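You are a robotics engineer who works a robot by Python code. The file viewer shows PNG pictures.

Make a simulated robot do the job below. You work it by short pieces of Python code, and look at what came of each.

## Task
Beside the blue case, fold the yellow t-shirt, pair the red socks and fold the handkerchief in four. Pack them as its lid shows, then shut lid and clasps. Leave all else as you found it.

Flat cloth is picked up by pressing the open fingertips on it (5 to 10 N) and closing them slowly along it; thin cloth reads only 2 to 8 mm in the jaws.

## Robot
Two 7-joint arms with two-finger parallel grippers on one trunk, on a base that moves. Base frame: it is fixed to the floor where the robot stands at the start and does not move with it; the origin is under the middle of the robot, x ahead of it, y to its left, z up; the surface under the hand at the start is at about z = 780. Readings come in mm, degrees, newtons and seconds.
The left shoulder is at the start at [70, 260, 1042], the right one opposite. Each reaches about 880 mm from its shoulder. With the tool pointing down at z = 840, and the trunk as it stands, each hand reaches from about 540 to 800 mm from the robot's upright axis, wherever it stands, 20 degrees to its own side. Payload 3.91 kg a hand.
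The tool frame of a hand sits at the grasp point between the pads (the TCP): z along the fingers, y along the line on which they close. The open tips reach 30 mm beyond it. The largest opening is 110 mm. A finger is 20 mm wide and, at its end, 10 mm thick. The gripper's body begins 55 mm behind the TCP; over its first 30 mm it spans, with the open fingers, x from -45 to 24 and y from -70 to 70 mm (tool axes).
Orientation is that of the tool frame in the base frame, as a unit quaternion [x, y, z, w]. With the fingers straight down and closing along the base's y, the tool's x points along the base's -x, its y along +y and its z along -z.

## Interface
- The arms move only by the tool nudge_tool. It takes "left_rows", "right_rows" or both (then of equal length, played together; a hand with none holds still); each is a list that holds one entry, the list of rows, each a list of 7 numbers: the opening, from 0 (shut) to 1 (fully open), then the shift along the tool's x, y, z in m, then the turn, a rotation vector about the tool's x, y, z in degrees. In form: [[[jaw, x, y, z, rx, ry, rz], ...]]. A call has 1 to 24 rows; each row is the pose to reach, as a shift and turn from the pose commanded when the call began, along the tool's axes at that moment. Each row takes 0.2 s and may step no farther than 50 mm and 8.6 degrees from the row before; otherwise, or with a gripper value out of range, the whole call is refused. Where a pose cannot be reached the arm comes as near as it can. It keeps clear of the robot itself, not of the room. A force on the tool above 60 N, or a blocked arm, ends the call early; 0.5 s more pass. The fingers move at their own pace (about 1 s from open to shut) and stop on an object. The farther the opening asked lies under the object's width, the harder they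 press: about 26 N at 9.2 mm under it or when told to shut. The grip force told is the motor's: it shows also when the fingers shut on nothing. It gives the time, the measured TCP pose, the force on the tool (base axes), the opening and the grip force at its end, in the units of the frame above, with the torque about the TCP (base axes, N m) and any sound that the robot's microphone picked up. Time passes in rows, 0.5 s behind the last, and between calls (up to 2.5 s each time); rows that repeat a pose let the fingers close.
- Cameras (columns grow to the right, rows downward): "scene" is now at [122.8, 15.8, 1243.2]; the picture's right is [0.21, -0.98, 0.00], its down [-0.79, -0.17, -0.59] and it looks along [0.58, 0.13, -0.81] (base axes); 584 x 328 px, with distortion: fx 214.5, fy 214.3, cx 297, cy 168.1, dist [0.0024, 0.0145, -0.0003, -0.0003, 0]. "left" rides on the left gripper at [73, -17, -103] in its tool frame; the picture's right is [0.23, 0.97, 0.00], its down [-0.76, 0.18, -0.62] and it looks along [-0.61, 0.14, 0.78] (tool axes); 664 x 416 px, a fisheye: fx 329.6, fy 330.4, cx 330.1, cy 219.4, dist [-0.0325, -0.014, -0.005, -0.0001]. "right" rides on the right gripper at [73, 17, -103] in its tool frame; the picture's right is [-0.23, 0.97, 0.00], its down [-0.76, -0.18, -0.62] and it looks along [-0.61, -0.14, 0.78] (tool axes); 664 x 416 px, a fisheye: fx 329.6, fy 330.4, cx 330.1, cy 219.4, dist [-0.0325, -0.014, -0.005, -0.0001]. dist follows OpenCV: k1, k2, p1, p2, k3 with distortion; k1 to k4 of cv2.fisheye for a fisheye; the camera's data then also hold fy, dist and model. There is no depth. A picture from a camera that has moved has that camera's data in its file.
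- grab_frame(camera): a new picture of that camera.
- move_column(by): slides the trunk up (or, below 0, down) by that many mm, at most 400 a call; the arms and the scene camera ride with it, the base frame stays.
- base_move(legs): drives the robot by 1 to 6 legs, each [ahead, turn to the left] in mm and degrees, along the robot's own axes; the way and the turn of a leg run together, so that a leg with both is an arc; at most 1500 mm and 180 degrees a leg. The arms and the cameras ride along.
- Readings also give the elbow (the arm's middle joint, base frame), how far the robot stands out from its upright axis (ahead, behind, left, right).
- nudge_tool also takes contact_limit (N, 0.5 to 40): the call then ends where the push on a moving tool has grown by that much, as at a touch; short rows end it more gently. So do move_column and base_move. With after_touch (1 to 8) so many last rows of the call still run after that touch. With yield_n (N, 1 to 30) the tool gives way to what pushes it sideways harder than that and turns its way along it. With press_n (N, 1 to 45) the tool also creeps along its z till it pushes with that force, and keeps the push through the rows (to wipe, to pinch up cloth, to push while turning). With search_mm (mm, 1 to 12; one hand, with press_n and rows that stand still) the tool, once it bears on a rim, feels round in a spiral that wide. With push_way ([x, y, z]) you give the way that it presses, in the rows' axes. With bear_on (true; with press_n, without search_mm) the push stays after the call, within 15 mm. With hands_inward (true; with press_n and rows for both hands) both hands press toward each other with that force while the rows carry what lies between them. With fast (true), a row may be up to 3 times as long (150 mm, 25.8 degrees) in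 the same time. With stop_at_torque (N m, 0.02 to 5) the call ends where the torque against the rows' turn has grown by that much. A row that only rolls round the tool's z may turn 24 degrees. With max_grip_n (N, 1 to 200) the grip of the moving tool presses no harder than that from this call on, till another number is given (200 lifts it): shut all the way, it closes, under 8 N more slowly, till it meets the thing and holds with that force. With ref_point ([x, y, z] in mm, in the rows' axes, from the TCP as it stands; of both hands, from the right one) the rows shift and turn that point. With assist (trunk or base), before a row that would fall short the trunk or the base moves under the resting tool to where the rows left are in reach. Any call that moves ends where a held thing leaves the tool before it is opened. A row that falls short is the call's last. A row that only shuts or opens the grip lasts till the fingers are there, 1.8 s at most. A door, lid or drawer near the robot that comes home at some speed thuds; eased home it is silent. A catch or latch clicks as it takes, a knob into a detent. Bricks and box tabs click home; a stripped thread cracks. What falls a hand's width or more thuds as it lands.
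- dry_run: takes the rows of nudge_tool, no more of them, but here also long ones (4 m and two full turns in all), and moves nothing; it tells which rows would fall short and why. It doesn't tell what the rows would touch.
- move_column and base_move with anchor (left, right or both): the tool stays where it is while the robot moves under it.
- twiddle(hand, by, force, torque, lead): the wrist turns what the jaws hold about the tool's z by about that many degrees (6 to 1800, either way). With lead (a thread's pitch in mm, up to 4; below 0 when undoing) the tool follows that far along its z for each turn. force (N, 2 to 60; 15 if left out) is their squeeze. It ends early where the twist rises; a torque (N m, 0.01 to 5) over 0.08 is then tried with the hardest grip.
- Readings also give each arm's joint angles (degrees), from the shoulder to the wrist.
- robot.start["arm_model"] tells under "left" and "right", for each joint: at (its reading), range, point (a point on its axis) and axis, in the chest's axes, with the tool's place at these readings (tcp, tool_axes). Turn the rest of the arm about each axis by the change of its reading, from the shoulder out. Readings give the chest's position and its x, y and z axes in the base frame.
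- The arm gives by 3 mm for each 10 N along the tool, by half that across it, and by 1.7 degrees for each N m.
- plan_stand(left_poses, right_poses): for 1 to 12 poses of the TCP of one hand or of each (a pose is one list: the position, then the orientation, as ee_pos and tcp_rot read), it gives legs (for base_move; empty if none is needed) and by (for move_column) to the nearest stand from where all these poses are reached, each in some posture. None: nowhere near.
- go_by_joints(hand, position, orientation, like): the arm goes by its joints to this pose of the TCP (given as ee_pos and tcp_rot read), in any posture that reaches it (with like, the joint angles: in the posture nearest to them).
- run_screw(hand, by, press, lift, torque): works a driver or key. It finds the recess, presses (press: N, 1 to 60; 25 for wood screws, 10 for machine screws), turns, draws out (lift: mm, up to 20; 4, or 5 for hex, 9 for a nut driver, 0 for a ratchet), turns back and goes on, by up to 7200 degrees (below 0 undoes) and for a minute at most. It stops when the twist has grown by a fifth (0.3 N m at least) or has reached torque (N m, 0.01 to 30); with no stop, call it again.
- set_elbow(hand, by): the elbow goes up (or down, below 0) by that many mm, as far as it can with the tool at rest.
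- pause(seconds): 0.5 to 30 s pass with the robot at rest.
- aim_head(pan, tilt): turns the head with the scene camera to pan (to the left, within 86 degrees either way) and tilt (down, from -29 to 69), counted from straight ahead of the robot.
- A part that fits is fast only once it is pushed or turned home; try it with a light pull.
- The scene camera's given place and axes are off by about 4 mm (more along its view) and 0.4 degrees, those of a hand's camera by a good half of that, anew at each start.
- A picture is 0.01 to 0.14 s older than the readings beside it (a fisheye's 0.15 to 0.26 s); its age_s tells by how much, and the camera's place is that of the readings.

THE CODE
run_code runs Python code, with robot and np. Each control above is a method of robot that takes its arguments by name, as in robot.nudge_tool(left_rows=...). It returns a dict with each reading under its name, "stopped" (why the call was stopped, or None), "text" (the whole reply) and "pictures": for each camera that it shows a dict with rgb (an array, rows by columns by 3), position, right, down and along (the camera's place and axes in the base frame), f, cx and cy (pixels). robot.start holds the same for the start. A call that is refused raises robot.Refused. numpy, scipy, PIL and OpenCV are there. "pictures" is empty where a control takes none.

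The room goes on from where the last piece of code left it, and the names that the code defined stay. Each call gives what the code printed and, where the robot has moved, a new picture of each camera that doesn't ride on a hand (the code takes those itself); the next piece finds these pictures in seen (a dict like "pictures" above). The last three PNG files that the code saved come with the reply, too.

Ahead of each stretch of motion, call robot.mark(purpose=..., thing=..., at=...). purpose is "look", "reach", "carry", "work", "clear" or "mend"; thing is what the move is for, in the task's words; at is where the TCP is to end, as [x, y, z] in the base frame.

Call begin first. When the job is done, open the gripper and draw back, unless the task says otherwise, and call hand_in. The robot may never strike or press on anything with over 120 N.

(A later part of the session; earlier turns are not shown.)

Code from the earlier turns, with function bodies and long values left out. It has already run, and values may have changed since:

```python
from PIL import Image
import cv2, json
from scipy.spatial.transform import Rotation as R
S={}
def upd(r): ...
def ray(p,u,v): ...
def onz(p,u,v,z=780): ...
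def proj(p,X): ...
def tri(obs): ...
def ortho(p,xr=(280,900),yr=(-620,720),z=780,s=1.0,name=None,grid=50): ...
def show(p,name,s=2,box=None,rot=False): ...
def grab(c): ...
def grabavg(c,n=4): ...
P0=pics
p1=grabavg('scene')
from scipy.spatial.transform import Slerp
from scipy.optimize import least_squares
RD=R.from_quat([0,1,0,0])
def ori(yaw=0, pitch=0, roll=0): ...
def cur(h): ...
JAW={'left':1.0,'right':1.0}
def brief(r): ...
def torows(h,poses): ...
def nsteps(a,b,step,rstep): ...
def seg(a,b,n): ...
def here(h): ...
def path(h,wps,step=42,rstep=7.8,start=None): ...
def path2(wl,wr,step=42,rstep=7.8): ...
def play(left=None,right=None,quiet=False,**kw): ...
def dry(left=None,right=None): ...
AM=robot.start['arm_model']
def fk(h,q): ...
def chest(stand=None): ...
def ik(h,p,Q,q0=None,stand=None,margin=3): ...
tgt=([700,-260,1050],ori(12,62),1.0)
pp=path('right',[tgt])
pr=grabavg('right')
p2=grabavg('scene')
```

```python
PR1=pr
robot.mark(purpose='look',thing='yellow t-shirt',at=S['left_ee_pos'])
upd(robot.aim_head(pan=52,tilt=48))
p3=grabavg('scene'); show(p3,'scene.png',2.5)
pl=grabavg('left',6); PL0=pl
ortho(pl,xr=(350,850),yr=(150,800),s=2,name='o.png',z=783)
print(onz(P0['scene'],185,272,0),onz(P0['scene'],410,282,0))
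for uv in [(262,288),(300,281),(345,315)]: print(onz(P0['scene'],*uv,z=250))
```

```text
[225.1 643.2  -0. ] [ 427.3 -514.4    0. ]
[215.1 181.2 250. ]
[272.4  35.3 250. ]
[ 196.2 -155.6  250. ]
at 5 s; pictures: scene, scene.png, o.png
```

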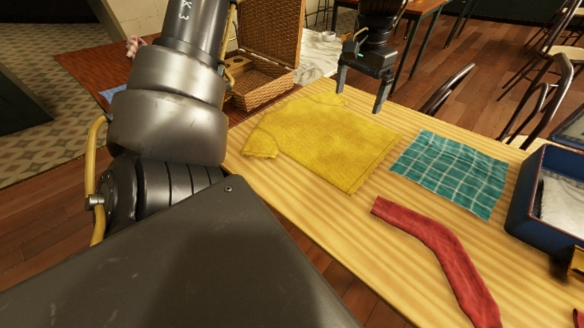

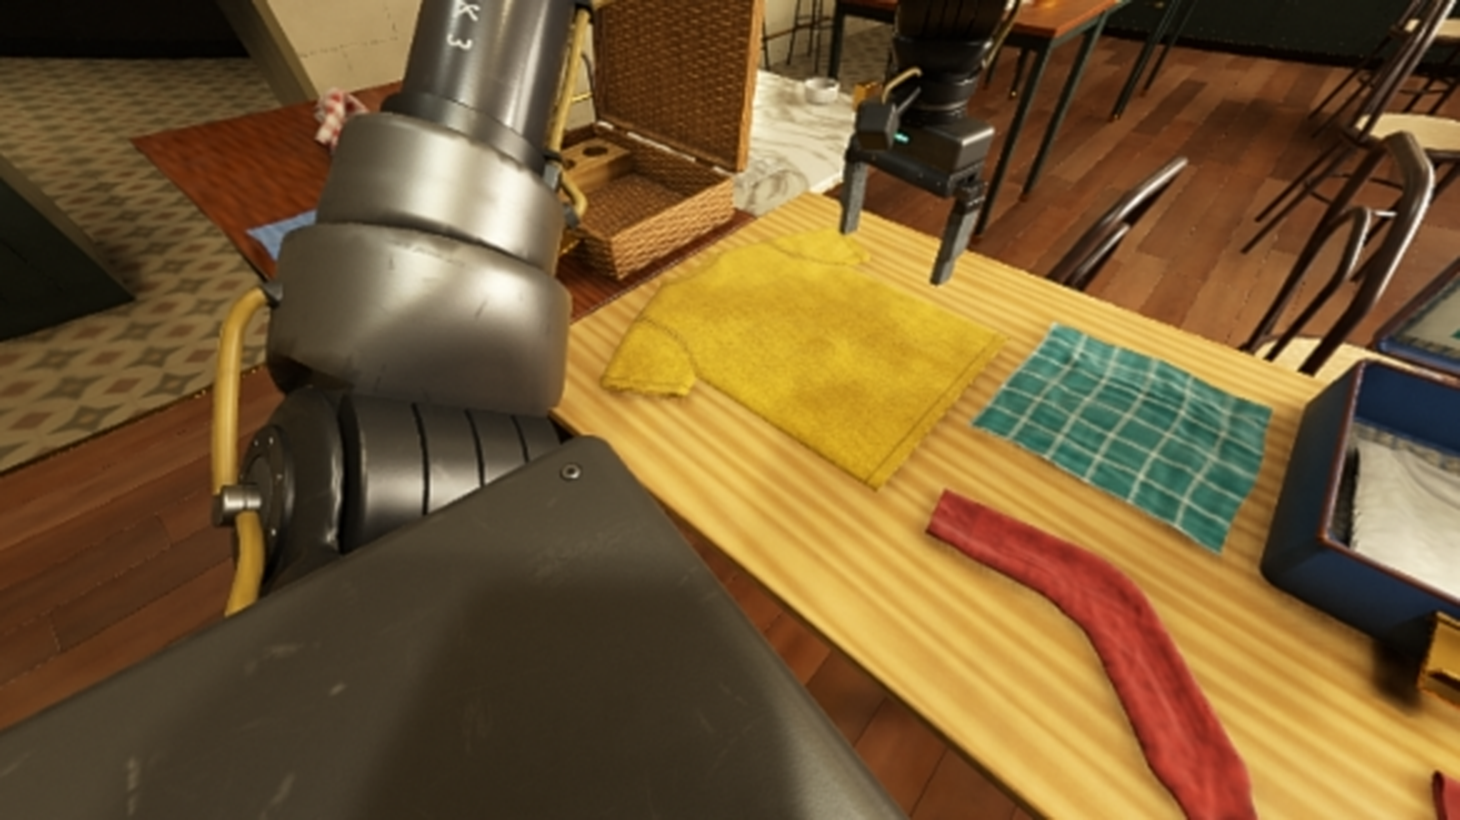

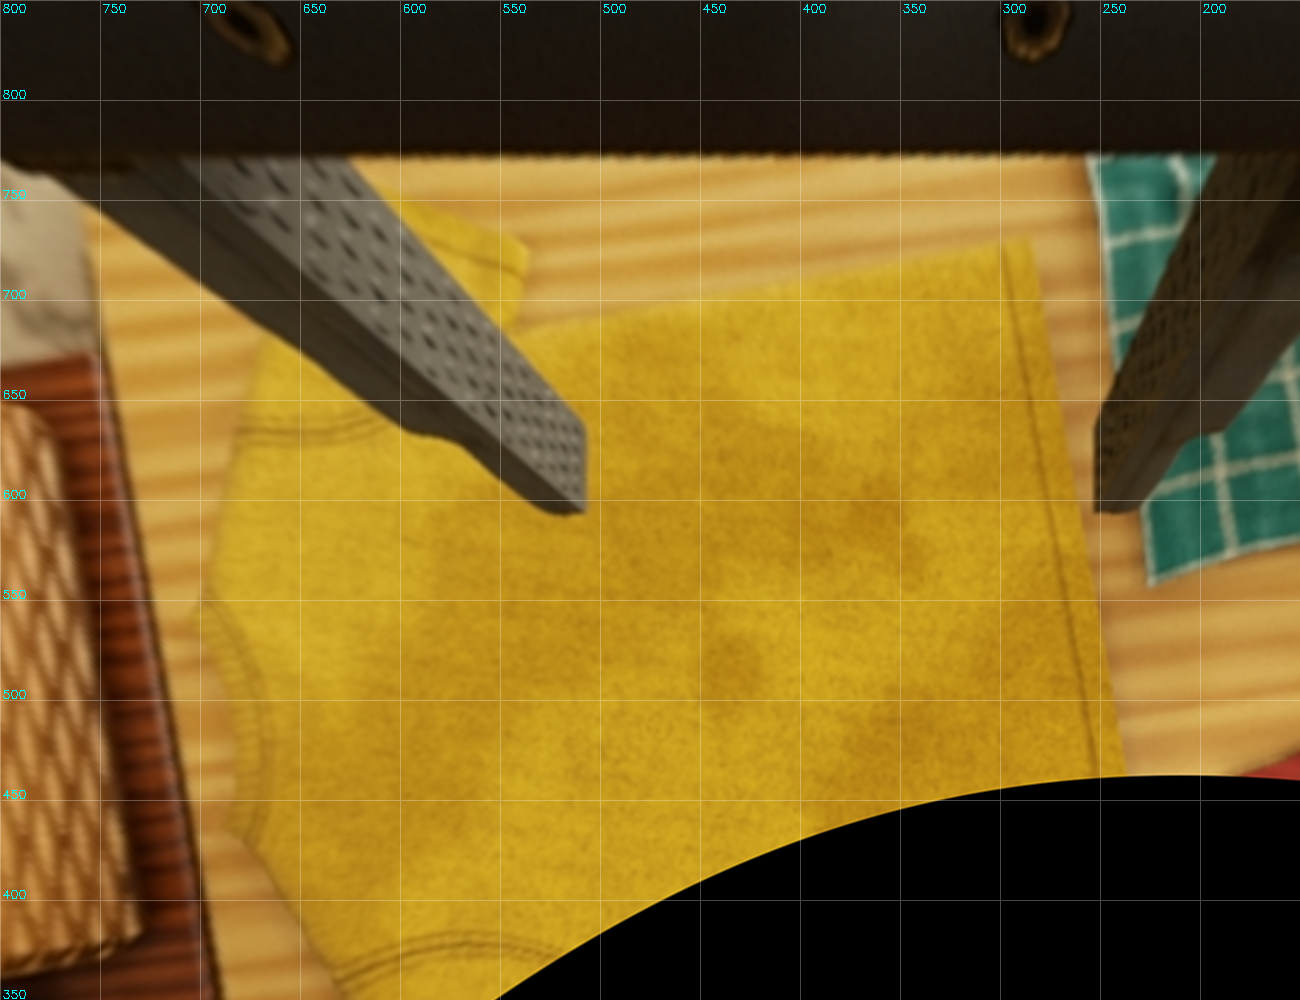

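```python
TH=10.0
RT=R.from_euler('z',TH,degrees=True)
def B(u,v,z): return RT.apply([u,v,z])
def T(p): return RT.inv().apply(p)
def ort(p,ur=(250,1000),vr=(-650,700),z=783,s=1.0,name='o.png',grid=50,marks=()):
    q=dict(p)
    for k in('position','right','down','along'): q[k]=T(p[k])
    im=ortho(q,ur,vr,z,s,None,grid)
    for m in marks:
        cv2.circle(im,(int((vr[1]-m[1])*s),int((ur[1]-m[0])*s)),4,(255,0,255),1)
    if name: Image.fromarray(im).save(name)
    return im
a=ort(p3,(300,950),(100,700),s=1.2,name=None);b=ort(PL0,(300,950),(100,700),s=1.2,name=None)
Image.fromarray(np.hstack([a,b])).save('a.png')
a=ort(p2,(550,950),(-650,-100),z=795,s=1.4,name=None);b=ort(P0['right'],(550,950),(-650,-100),z=795,s=1.4,name=None)
c=ort(P0['scene'],(550,950),(-650,-100),z=795,s=1.4,name=None);d=ort(p3,(550,950),(-650,-100),z=795,s=1.4,name=None)
Image.fromarray(np.vstack([np.hstack([a,b]),np.hstack([c,d])])).save('b.png')
for zc in (1042,1150,1250,1350):
  print('chest',zc)
  for y in (0,100,200,300):
    s=''
    for x in range(300,951,50):
        q,e,er=ik('left',[x,y,812],ori(0),q0=AM['left']['at'],stand=(0,0,0,zc))
        s+=' %d'%x if e<1 and er<.5 else '   .'
    print(y,s)
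```

```text
chest 1042
0    .   .   .   .   . 550 600 650   .   .   .   .   .   .
100    .   .   .   .   . 550 600 650   .   .   .   .   .   .
200    .   .   .   . 500 550 600 650 700   .   .   .   .   .
300    .   .   . 450 500 550 600 650 700   .   .   .   .   .
chest 1150
0    .   .   .   .   . 550 600   .   .   .   .   .   .   .
100    .   .   .   .   . 550 600 650   .   .   .   .   .   .
200    .   .   .   . 500 550 600 650 700   .   .   .   .   .
300    .   . 400 450 500 550 600 650 700   .   .   .   .   .
chest 1250
0    .   .   .   . 500 550 600   .   .   .   .   .   .   .
100    .   .   .   . 500 550 600 650   .   .   .   .   .   .
200    .   .   . 450 500 550 600 650   .   .   .   .   .   .
300  300 350 400 450 500 550 600 650   .   .   .   .   .   .
chest 1350
0    .   . 400 450 500 550   .   .   .   .   .   .   .   .
100    . 350 400 450 500 550 600   .   .   .   .   .   .   .
200  300 350 400 450 500 550 600   .   .   .   .   .   .   .
300  300 350 400 450 500 550 600   .   .   .   .   .   .   .
at 5 s; pictures: a.png, b.png
```

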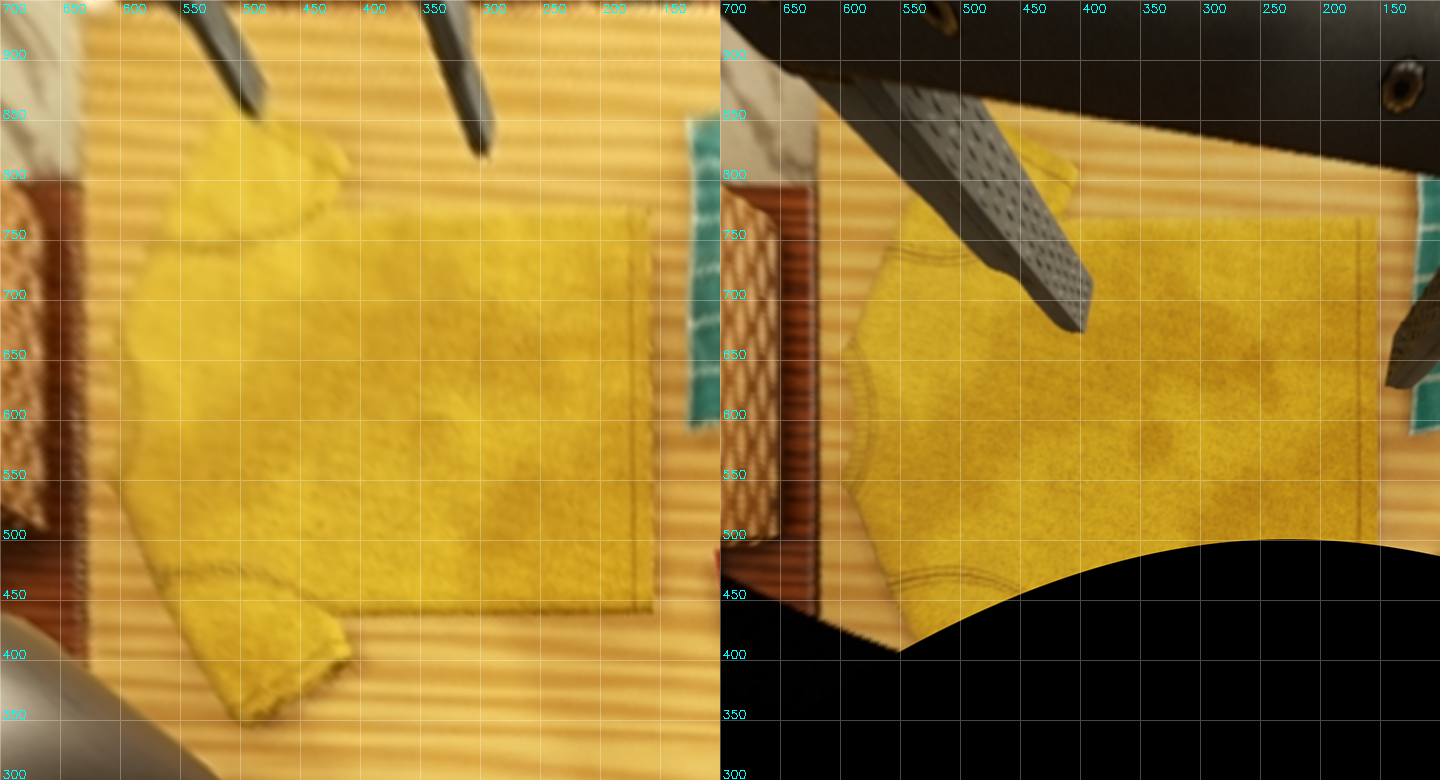

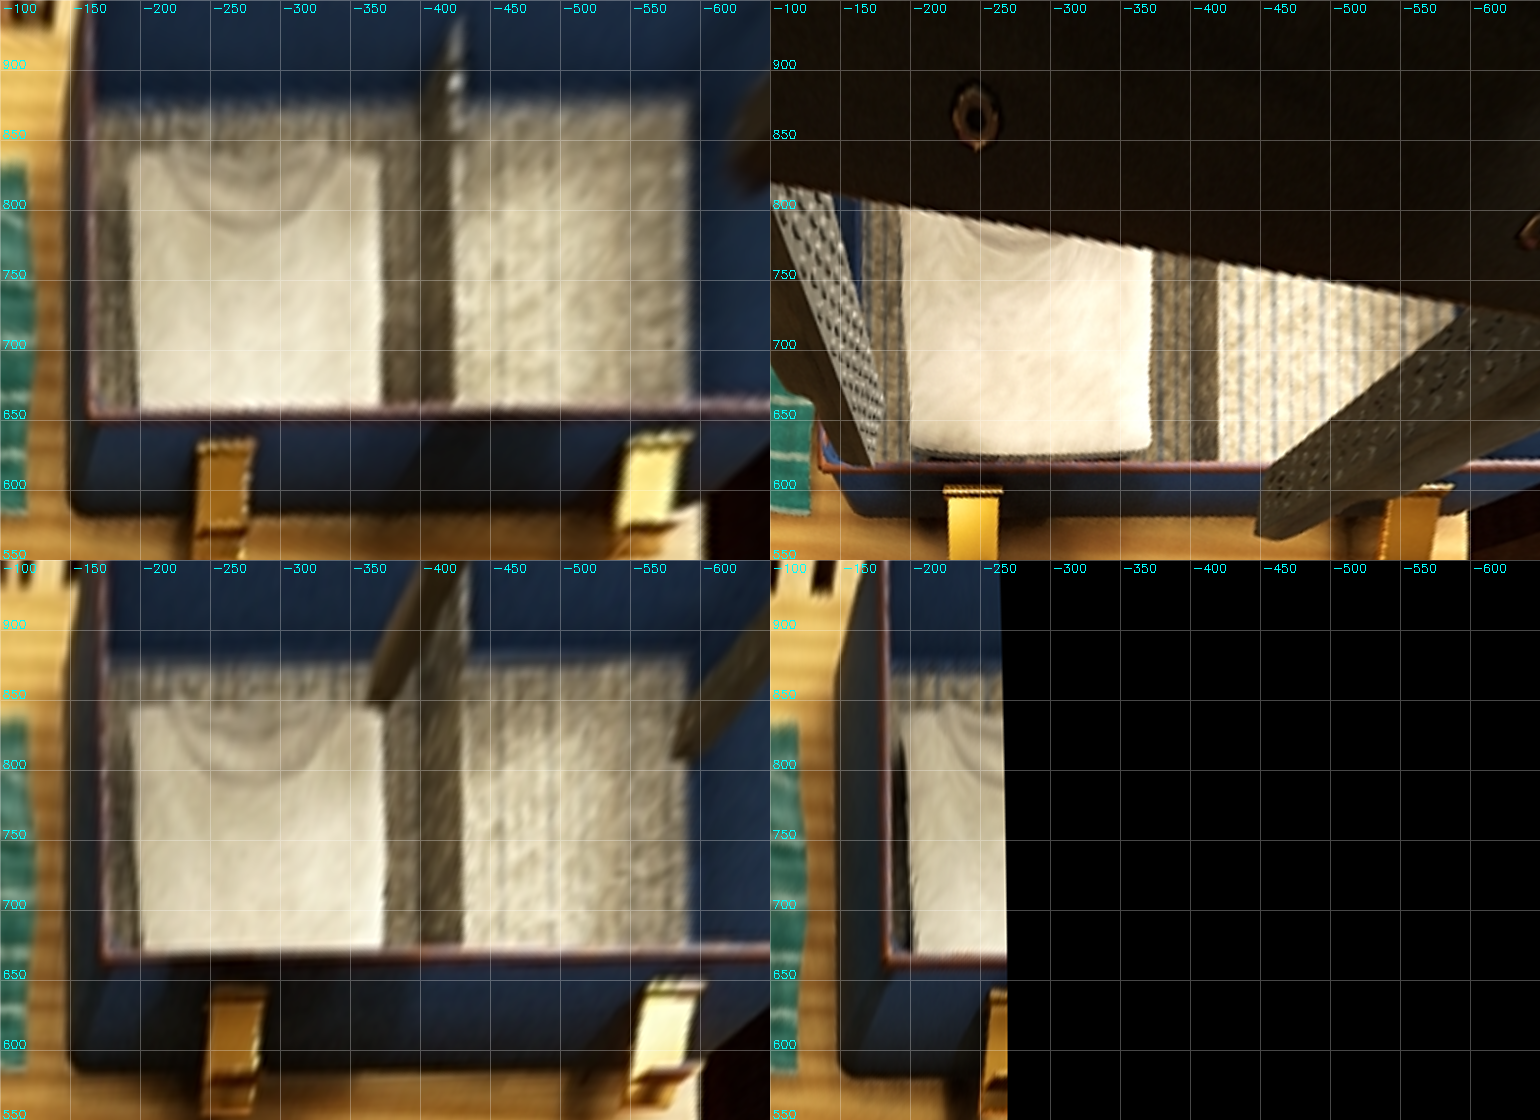

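```python
def O(yaw=0,pitch=0,roll=0): return RT*ori(yaw,pitch,roll)
def pose(p,Q): return [float(x) for x in p]+[float(x) for x in Q.as_quat()]
def ps(L=None,Rr=None):
    a={}
    if L: a['left_poses']=[pose(B(*p),Q) for p,Q in L]
    if Rr: a['right_poses']=[pose(B(*p),Q) for p,Q in Rr]
    r=robot.plan_stand(**a)
    known=('clock','left_','right_','trunk travel','robot x','stands out','chest','head pan')
    print('\n'.join(l for l in r['text'].split('\n') if not l.startswith(known)))
    return r
ps([((385,470,812),O(-90)),((650,470,825),O(-90))],[((455,175,812),O(90)),((580,175,825),O(90))])
ps([((825,470,812),O(-90)),((560,470,825),O(-90))],[((755,175,812),O(90)),((620,175,825),O(90))])
ps([((950,470,812),O(0))],[((950,175,812),O(0))])
ps([((1050,470,812),O(0))],[((1050,175,812),O(0))])
for uv in [(132,140),(275,280),(615,280),(735,218),(740,170)]: print(T(onz(p3,uv[0]/2.5,uv[1]/2.5,775)))
for uv in [(0,237),(370,326)]: print(onz(P0['scene'],*uv,z=1130))
print(tri([(P0['scene'],216,323),(p3,228,188.5)]))
```

```text
legs: [[0.0, 45.0], [106.1, 0.0], [0.0, -30.0]]
by: 0.0
legs: [[0.0, 33.7], [270.4, 0.0], [0.0, -18.7]]
by: 0.0
legs: [[0.0, 53.1], [375.0, 0.0], [0.0, -38.1]]
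by: 0.0
legs: None
by: None
[ 153.9 1816.7  775. ]
[ 160.2 1056.7  775. ]
[510.8 674.7 775. ]
[780.4 668.9 775. ]
[934.2 796.3 775. ]
[ 129.8  171.6 1130. ]
[ 129.6  -14.3 1130. ]
(array([ 108.2,    2.7, 1312. ]), [array([-1216., -1323.]), array([-1228. , -1188.5])])
at 5 s; pictures: scene
```

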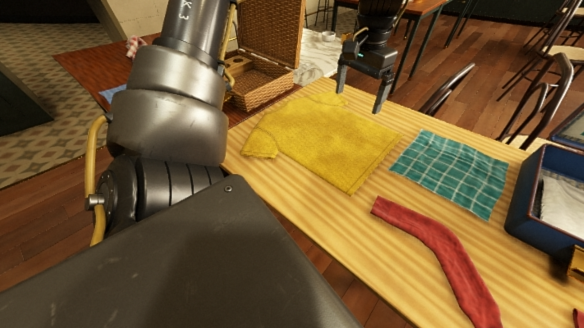

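```python
def stand(u,v,hd,z):
    p=B(u,v,0);return (p[0],p[1],hd+TH,z)
def feas(h,pts,st,q0=None,margin=5):
    q=q0 if q0 is not None else AM[h]['at'];worst=0
    for p,Q in pts:
        q,e,er=ik(h,B(*p),Q,q0=q,stand=st,margin=margin);worst=max(worst,e+4*er)
    return worst,q
qL=np.array(AM['left']['at']);qL[6]-=90
qR=np.array(AM['right']['at']);qR[6]-=90
F1L=[((385,465,812),O(-90)),((510,465,920),O(-90)),((640,465,822),O(-90))]
F1R=[((460,180,812),O(90)),((515,180,850),O(90)),((565,180,822),O(90))]
F2L=[((821,465,812),O(-90)),((690,465,920),O(-90)),((566,465,822),O(-90))]
F2R=[((746,180,812),O(90)),((690,180,850),O(90)),((640,180,822),O(90))]
import time;t=time.time()
for nm,FL,FR,us in(('F1',F1L,F1R,(-40,0,40)),('F2',F2L,F2R,(80,110))):
  for v in (150,220,300):
    for u in us:
        print(nm,'u',u,'v',v,[(z,round(feas('left',FL,stand(u,v,0,z),qL)[0]),round(feas('right',FR,stand(u,v,0,z),qR)[0])) for z in (1042,1130,1220,1300)])
print(time.time()-t)
```

```text
F1 u -40 v 150 [(1042, 0, 0), (1130, 0, 0), (1220, 0, 9), (1300, 11, 29)]
F1 u 0 v 150 [(1042, 0, 0), (1130, 0, 0), (1220, 0, 0), (1300, 0, 3)]
F1 u 40 v 150 [(1042, 28, 0), (1130, 1, 0), (1220, 0, 0), (1300, 0, 0)]
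F1 u -40 v 220 [(1042, 0, 0), (1130, 0, 0), (1220, 0, 0), (1300, 10, 0)]
F1 u 0 v 220 [(1042, 0, 0), (1130, 0, 0), (1220, 0, 0), (1300, 0, 0)]
F1 u 40 v 220 [(1042, 32, 0), (1130, 5, 0), (1220, 0, 0), (1300, 0, 0)]
F1 u -40 v 300 [(1042, 0, 0), (1130, 0, 0), (1220, 0, 0), (1300, 18, 0)]
F1 u 0 v 300 [(1042, 0, 0), (1130, 0, 0), (1220, 0, 0), (1300, 0, 0)]
F1 u 40 v 300 [(1042, 14, 0), (1130, 0, 0), (1220, 0, 0), (1300, 0, 0)]
F2 u 80 v 150 [(1042, 34, 32), (1130, 34, 37), (1220, 48, 51), (1300, 72, 74)]
F2 u 110 v 150 [(1042, 7, 13), (1130, 7, 17), (1220, 20, 31), (1300, 43, 53)]
F2 u 80 v 220 [(1042, 31, 0), (1130, 32, 0), (1220, 47, 16), (1300, 71, 41)]
F2 u 110 v 220 [(1042, 4, 0), (1130, 5, 0), (1220, 19, 0), (1300, 43, 15)]
F2 u 80 v 300 [(1042, 36, 0), (1130, 38, 0), (1220, 54, 0), (1300, 79, 18)]
F2 u 110 v 300 [(1042, 9, 0), (1130, 11, 0), (1220, 26, 0), (1300, 51, 0)]
13.750521659851074
at 5 s; pictures: none, as the robot has not moved
```

```python
tgt=([530,-150,1000],ori(80,0),0.4)
pp=path('right',[tgt]); dry(right=pp)
robot.mark(purpose='reach',thing='yellow t-shirt',at=[float(x) for x in B(530,90,1090)])
play(right=pp)
upd(robot.move_column(by=90))
r=upd(robot.base_move(legs=[[0,100],[240,0],[0,-90]])); brief(r); print(S['robot x, y, heading'],S['chest position'])
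upd(robot.aim_head(pan=10,tilt=55))
p4=grabavg('scene'); show(p4,'scene.png',2.5)
ort(p4,(250,1000),(-400,700),s=1.3)
```

```text
every row is in reach
t=8.3 stopped=None
 left p=[522.8, 357.7, 981.0] q=[0.0, 1.0, -0.001, 0.0] F=[-0.3, -0.1, -0.1] gap=110.0 grip=0.0 J=[138.2, 35.9, -133.7, 96.8, -74.7, 35.6, 140.8]
 right p=[529.7, -150.5, 999.6] q=[-0.644, 0.765, 0.0, 0.0] F=[0.4, -0.2, -0.3] gap=44.2 grip=0.1 J=[137.2, 12.7, -127.2, 94.8, -61.8, 43.6, 87.7]
  >right joints allow a turn about the tool's z of: [90.0, -270.0]
t=19.7 stopped=None
 left p=[396.8, 683.6, 1071.2] q=[-0.097, 0.995, 0.0, 0.0] F=[0.0, 0.1, -0.2] gap=110.0 grip=0.1 J=[138.0, 36.0, -133.4, 96.7, -74.9, 35.5, 140.8]
 right p=[501.0, 186.6, 1089.0] q=[0.714, -0.7, -0.001, -0.001] F=[0.2, -0.4, 0.0] gap=44.2 grip=0.0 J=[137.3, 12.5, -127.8, 95.1, -60.8, 43.6, 88.2]
[-49.2, 230.0, 11.5] [-47.9, 232.9, 1133.0]
at 21 s; pictures: scene, scene.png, o.png
```

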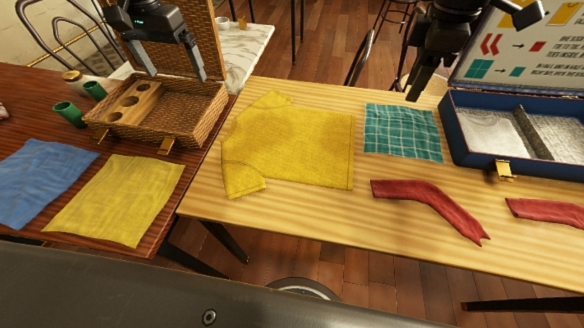

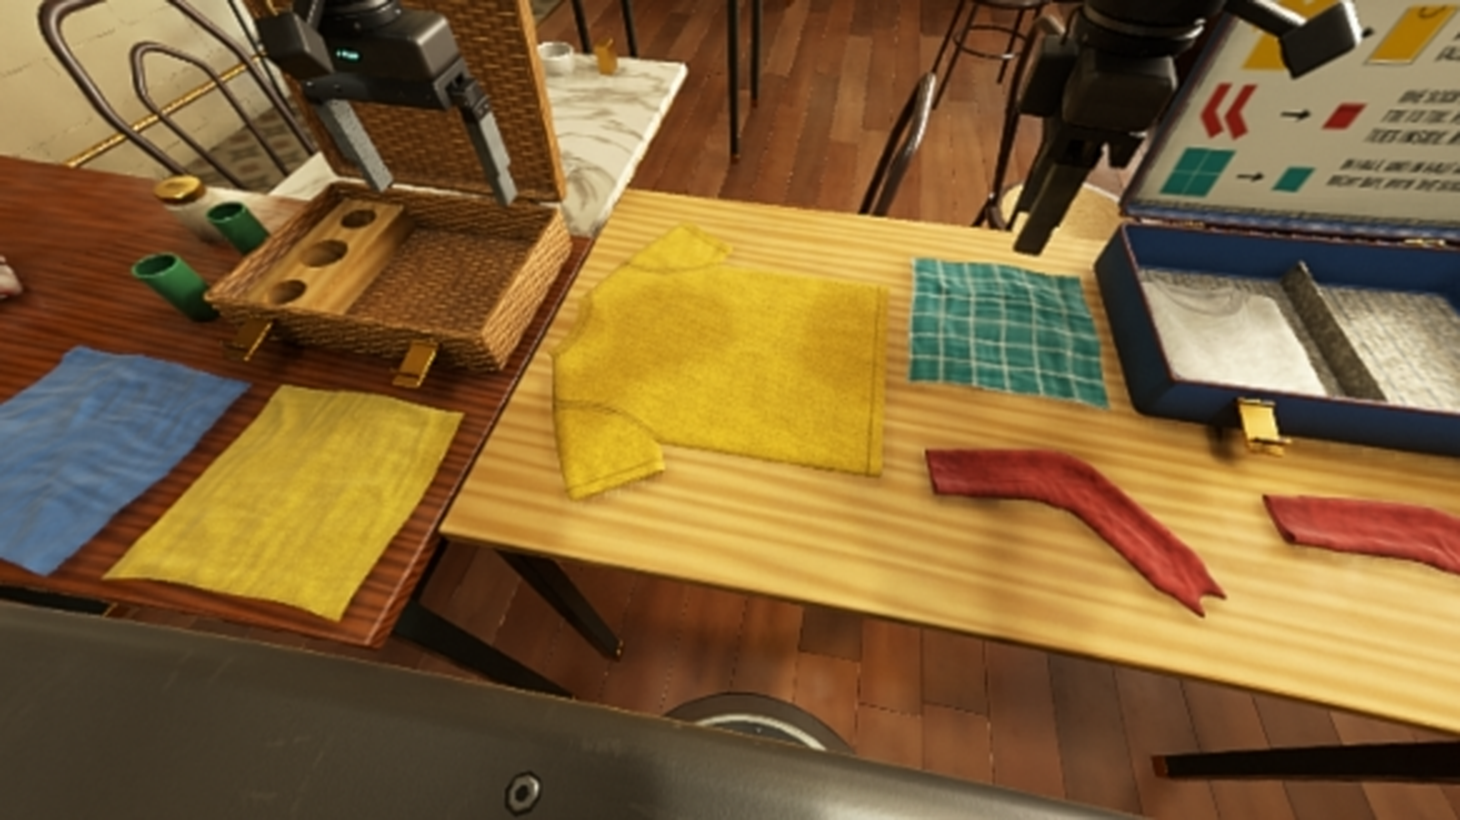

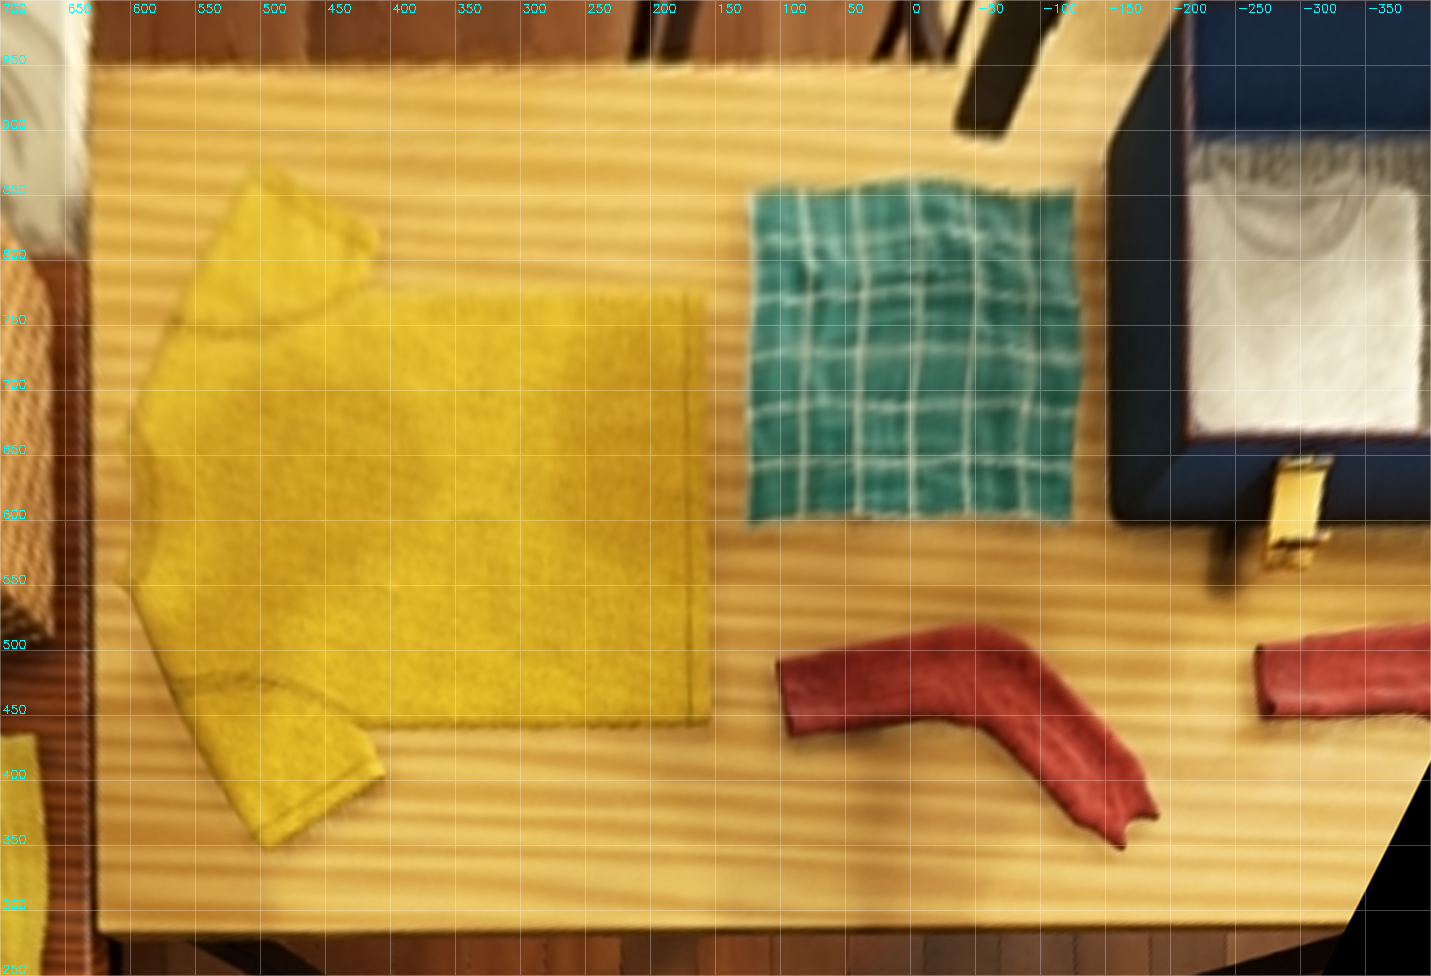

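```python
def W(u,v,z,Q,gap,*n): return (B(u,v,z),Q,gap/110.0)+tuple(n)
def tp(h): return T(S[h+'_ee_pos'])
L,Rr=path2([W(398,462,880,O(-90),40)],[W(467,173,880,O(90),40)])
dry(L,Rr)
robot.mark(purpose='reach',thing='yellow t-shirt (near sleeve and hem corner)',at=[float(x) for x in B(398,462,880)])
play(L,Rr)
pl=grabavg('left');pr=grabavg('right')
a=ort(pl,(300,650),(300,620),s=2.2,name=None);b=ort(pr,(300,650),(80,400),s=2.2,name=None)
Image.fromarray(np.hstack([a,b])).save('o.png')
show(pl,'left.png',2);show(pr,'right.png',2)
```

```text
every row is in reach
t=24.2 stopped=None
 left p=[311.3, 523.6, 879.8] q=[0.645, 0.764, 0.002, 0.0] F=[-0.4, 0.0, -0.2] gap=40.4 grip=0.1 J=[114.8, 28.7, -124.2, 130.9, -60.2, 2.9, 95.1]
 right p=[429.4, 251.3, 880.1] q=[0.767, -0.642, 0.001, 0.001] F=[-0.1, -0.2, -0.1] gap=41.2 grip=0.1 J=[115.4, 4.7, -126.0, 108.2, -51.0, 14.4, 101.4]
  >left joints allow a turn about the tool's z of: [260.0, -70.0]
  >right joints allow a turn about the tool's z of: [70.0, -280.0]
at 24 s; pictures: scene, o.png, left.png, right.png
```

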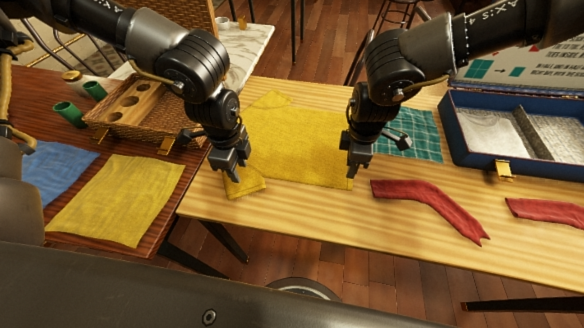

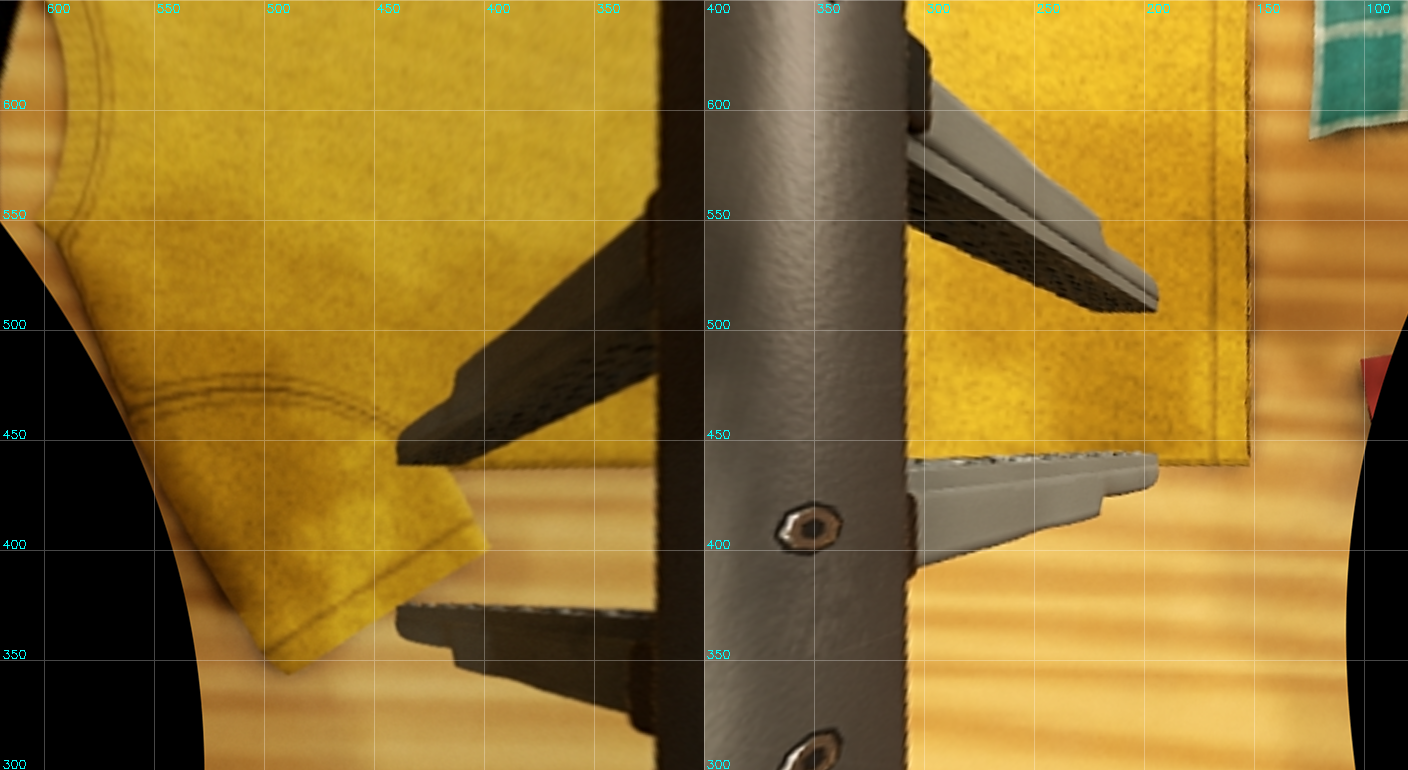

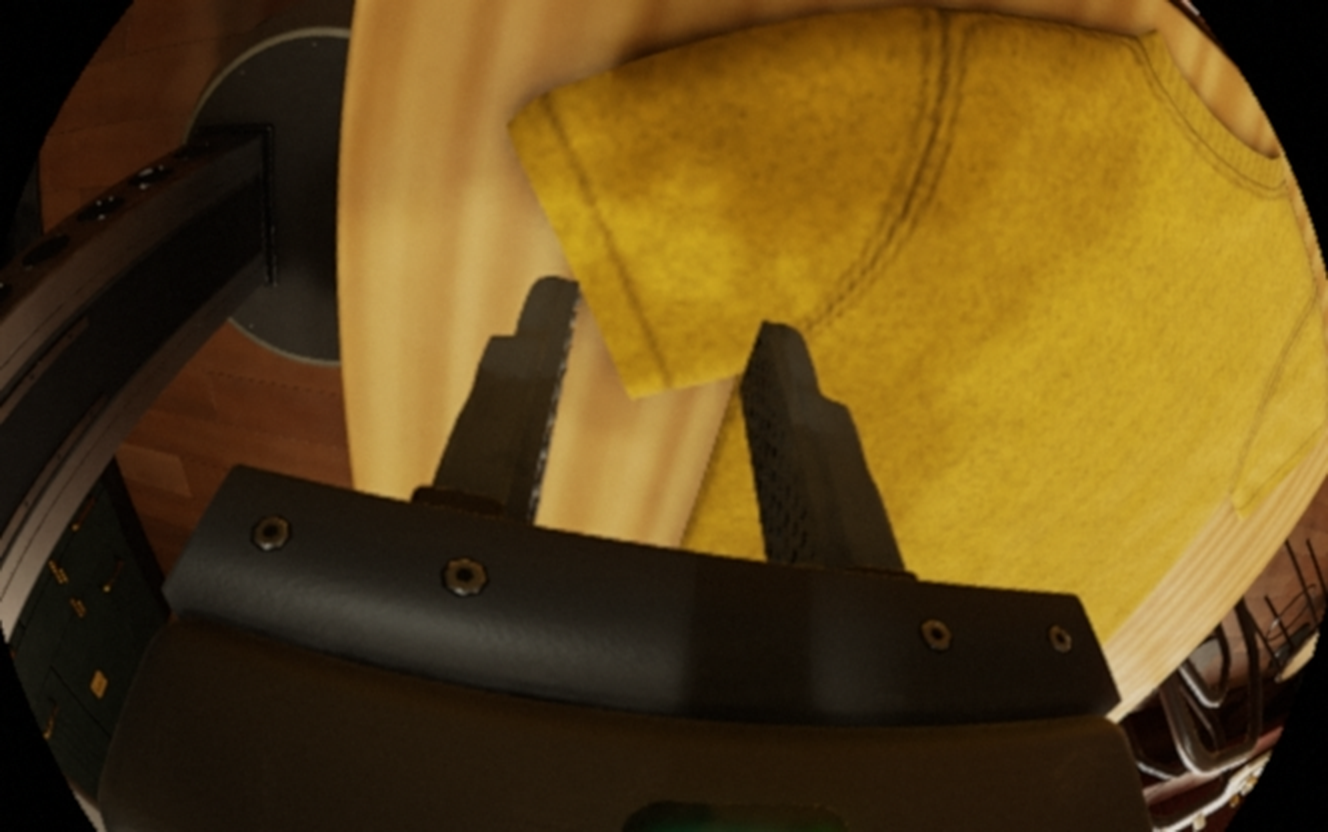

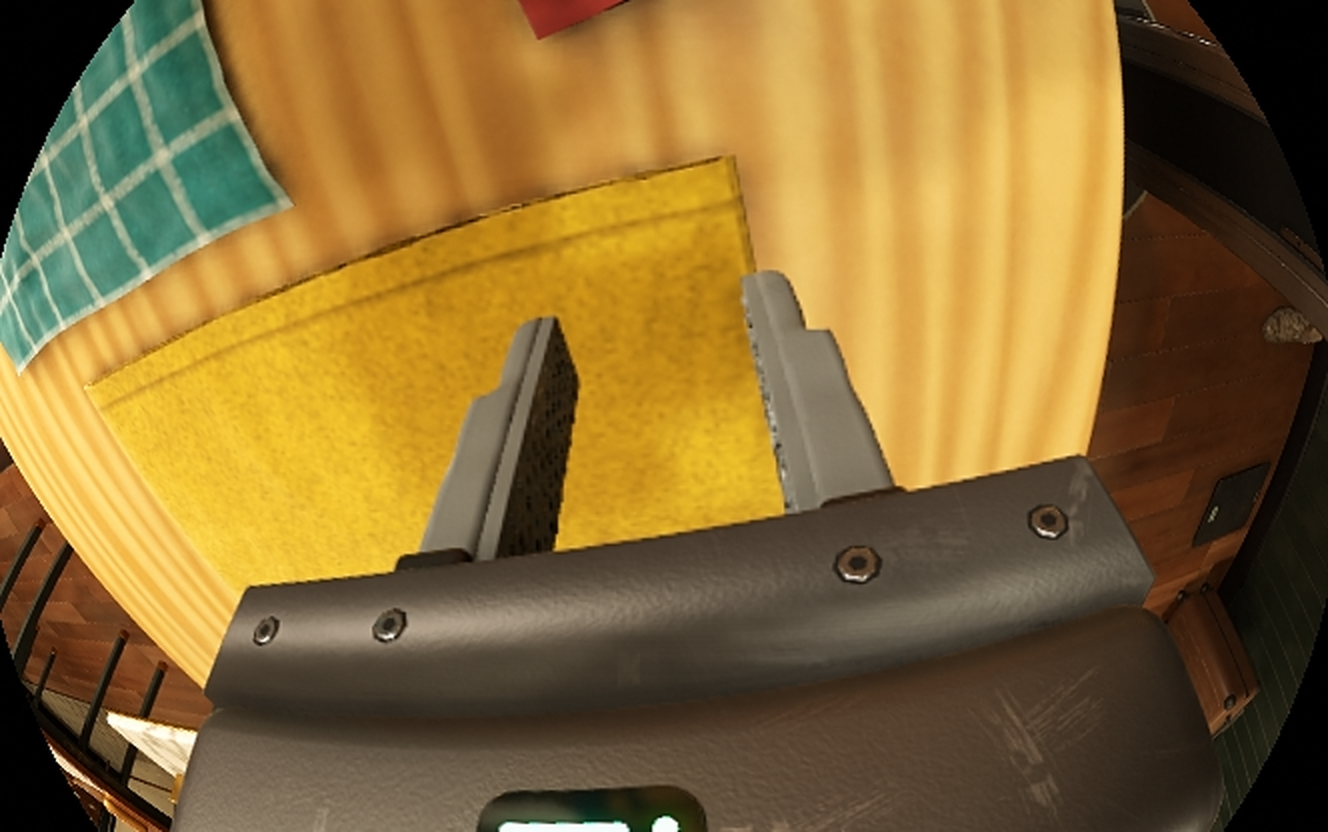

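```python
for uv in [(135,64),(136,142)]: print('mast',T(onz(pl,*uv,z=250)),T(onz(pl,*uv,z=330)))
print('base at',T([*S['robot x, y, heading'][:2],0]))
robot.mark(purpose='reach',thing='yellow t-shirt (near sleeve and hem corner)',at=[float(x) for x in B(392,462,813)])
L,Rr=path2([W(392,462,835,O(-90),40),W(392,462,819,O(-90),40)],[W(467,173,835,O(90),40),W(467,173,819,O(90),40)],step=25)
play(L,Rr)
def pinch_rows(h,gap,shift,hold=5,n=9,end=3):
    p,Q=cur(h);sh=B(*shift,0)
    rows=[(p,Q,gap/110)]*hold
    for i in range(1,n+1):
        t=i/n;g=gap+(4-gap)*t
        rows.append((p+sh*t,Q,(g if i<n else 0)/110))
    rows+=[(p+sh,Q,0.0)]*end
    return rows
robot.mark(purpose='work',thing='pinch up the yellow t-shirt',at=[float(x) for x in B(408,462,812)])
r=play(pinch_rows('left',40,(16,0),hold=7),pinch_rows('right',40,(16,0),hold=7),press_n=7)
print(tp('left'),tp('right'))
pl=grabavg('left');pr=grabavg('right');show(pl,'left.png',2);show(pr,'right.png',2)
```

```text
mast [-68.1 340.8 250. ] [-19.2 362.  330. ]
mast [-68.1 116.5 250. ] [-19.2 162.2 330. ]
base at [ -8.5 235.    0. ]
t=25.4 stopped=None
 left p=[305.9, 523.4, 819.0] q=[0.64, 0.768, -0.001, -0.002] F=[0.1, -0.2, 0.0] gap=40.4 grip=0.1 J=[104.2, 28.9, -123.8, 128.2, -61.3, -5.7, 93.4]
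 right p=[430.3, 252.0, 819.3] q=[0.767, -0.642, 0.001, 0.001] F=[0.0, -0.4, 0.0] gap=41.2 grip=0.2 J=[107.8, 3.2, -128.7, 105.0, -49.8, 8.3, 99.6]
  >left joints allow a turn about the tool's z of: [260.0, -80.0]
  >right joints allow a turn about the tool's z of: [80.0, -280.0]
t=29.4 stopped=None
 left p=[320.4, 525.9, 812.5] q=[0.641, 0.768, -0.002, -0.002] F=[-1.9, -0.3, 7.2] gap=3.4 grip=18.5 J=[103.1, 28.8, -123.7, 124.3, -61.0, -4.7, 90.0]
 right p=[444.5, 254.6, 812.4] q=[0.766, -0.643, -0.003, 0.0] F=[-1.5, -1.0, 6.6] gap=3.6 grip=26.0 J=[106.4, 3.2, -129.1, 101.2, -49.6, 9.5, 96.6]
  >left joints allow a turn about the tool's z of: [260.0, -80.0]
  >right joints allow a turn about the tool's z of: [80.0, -270.0]
[406.9 462.3 812.5] [482.  173.5 812.4]
at 29 s; pictures: scene, left.png, right.png
```

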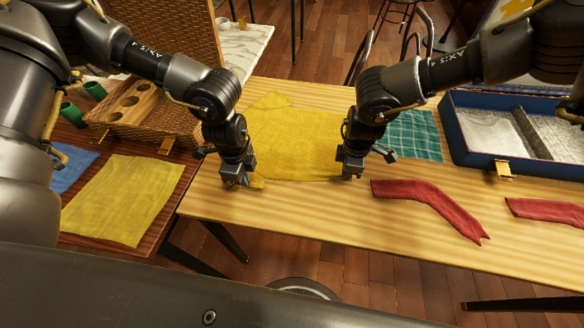

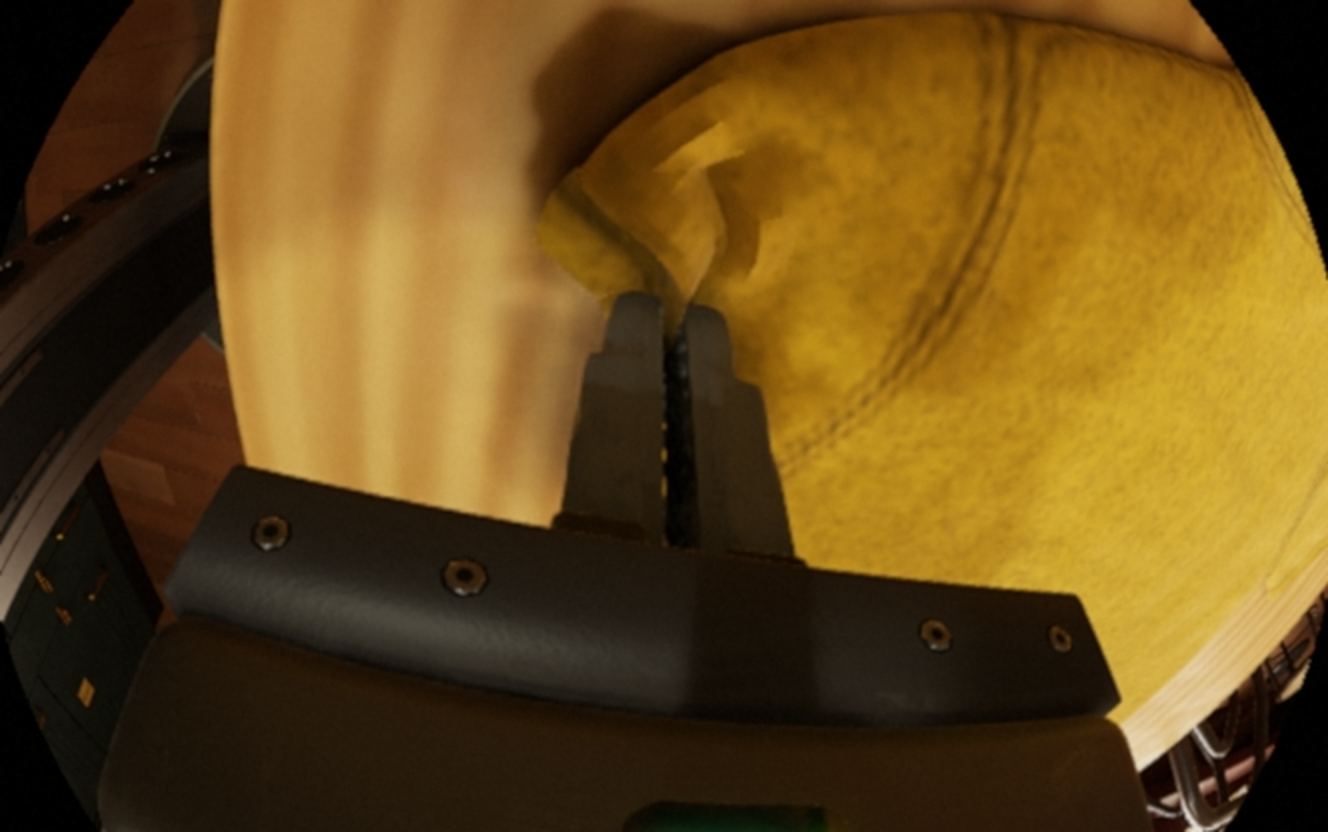

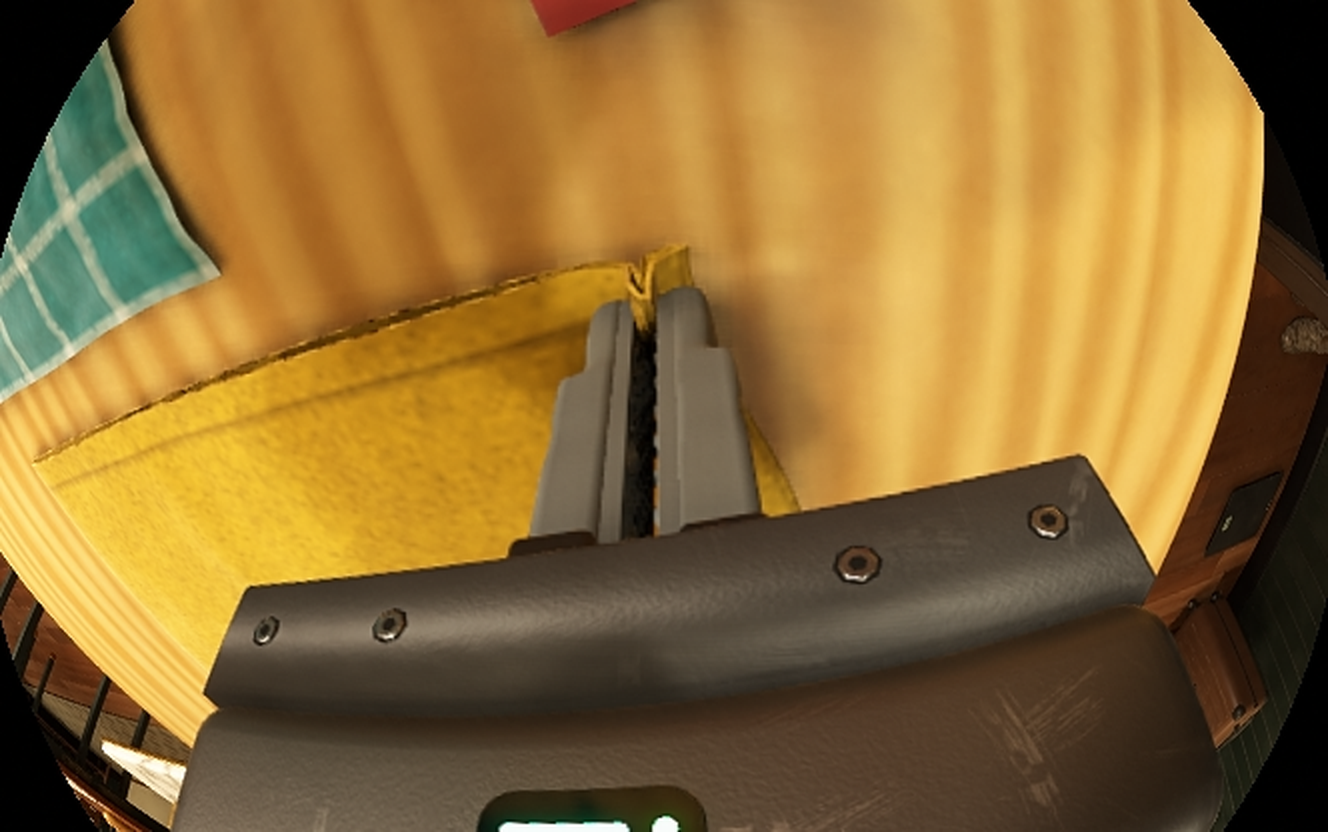

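```python
ZT=781.0
from scipy.interpolate import CubicSpline
def lean(Q,deg,dirv=(1,0)):
    # hand body leans toward table direction dirv (fingers point the opposite way)
    d=B(*dirv,0);d=d/np.linalg.norm(d);ax=np.cross([0,0,1],d)
    return R.from_rotvec(ax*np.radians(deg))*Q
def TIP(u,v,h,Q,gap): return (B(u,v,ZT+h)-30*Q.apply([0,0,1]),Q,gap/110.0)
def tip(h):
    p,Q=cur(h);t=T(p+30*Q.apply([0,0,1]));t[2]-=ZT;return t
def arc(keys,Q0,n,dirv=(1,0),gap=0):
    # keys rows: u,v,h,lean[,yaw]
    k=np.array(keys,float)
    if k.shape[1]==4:k=np.c_[k,np.zeros(len(k))]
    cs=CubicSpline(np.linspace(0,1,len(k)),k,bc_type='natural')
    out=[]
    for t in np.arange(1,n+1)/n:
        u,v,h,l,y=cs(t);out.append(TIP(u,v,h,lean(R.from_euler('z',y,degrees=True)*Q0,l,dirv),gap))
    return out
for ll in (20,30,40):
    kl=[(407,462,1,0),(420,462,36,0),(455,462,76,2),(505,462,100,ll*.25),(555,462,88,ll*.5),(595,462,55,ll*.8),(617,462,20,ll)]
    kr=[(482,173,1,0),(487,173,20,0),(499,173,42,6),(518,173,56,16),(536,173,52,27),(544,173,36,36),(543,173,21,40)]
    L=arc(kl,O(-90),16);Rr=arc(kr,O(90),16)
    print(ll);dry(L,Rr)
```

```text
20
left hand would fall short: row 15, 16 (row 15: joint 3 at its end (1 is at the shoulder); short by 10.0 mm and 1.0 degrees; another posture of the arm reaches the last pose; with assist the robot looks for a place from which the rows are in reach)
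right hand would fall short: row 12, 13, 14, 15, 16 (row 12: joint 3 at its end (1 is at the shoulder); short by 8.0 mm and 3.0 degrees; the last pose is in reach with the trunk moved by 50.0 mm; with assist the robot looks for a place from which the rows are in reach)
30
left hand would fall short: row 13, 14, 15, 16 (row 13: joint 3 at its end (1 is at the shoulder); short by 11.0 mm and 2.0 degrees; another posture of the arm reaches the last pose; with assist the robot looks for a place from which the rows are in reach)
right hand would fall short: row 12, 13, 14, 15, 16 (row 12: joint 3 at its end (1 is at the shoulder); short by 8.0 mm and 3.0 degrees; the last pose is in reach with the trunk moved by 50.0 mm; with assist the robot looks for a place from which the rows are in reach)
40
left hand would fall short: row 12, 13, 14, 15, 16 (row 12: joint 3, 5 at its end (1 is at the shoulder); short by 10.0 mm and 2.0 degrees; no clear posture reaches the last pose from here; it does with the base 200.0 mm ahead and 0.0 to the left; it does with the tool turned by [5.0, -30.0, 0.0] degrees about the base axes; with assist the robot looks for a place from which the rows are in reach)
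right hand would fall short: row 12, 13, 14, 15, 16 (row 12: joint 3 at its end (1 is at the shoulder); short by 8.0 mm and 3.0 degrees; the last pose is in reach with the trunk moved by 50.0 mm; with assist the robot looks for a place from which the rows are in reach)
at 29 s; pictures: scene
```

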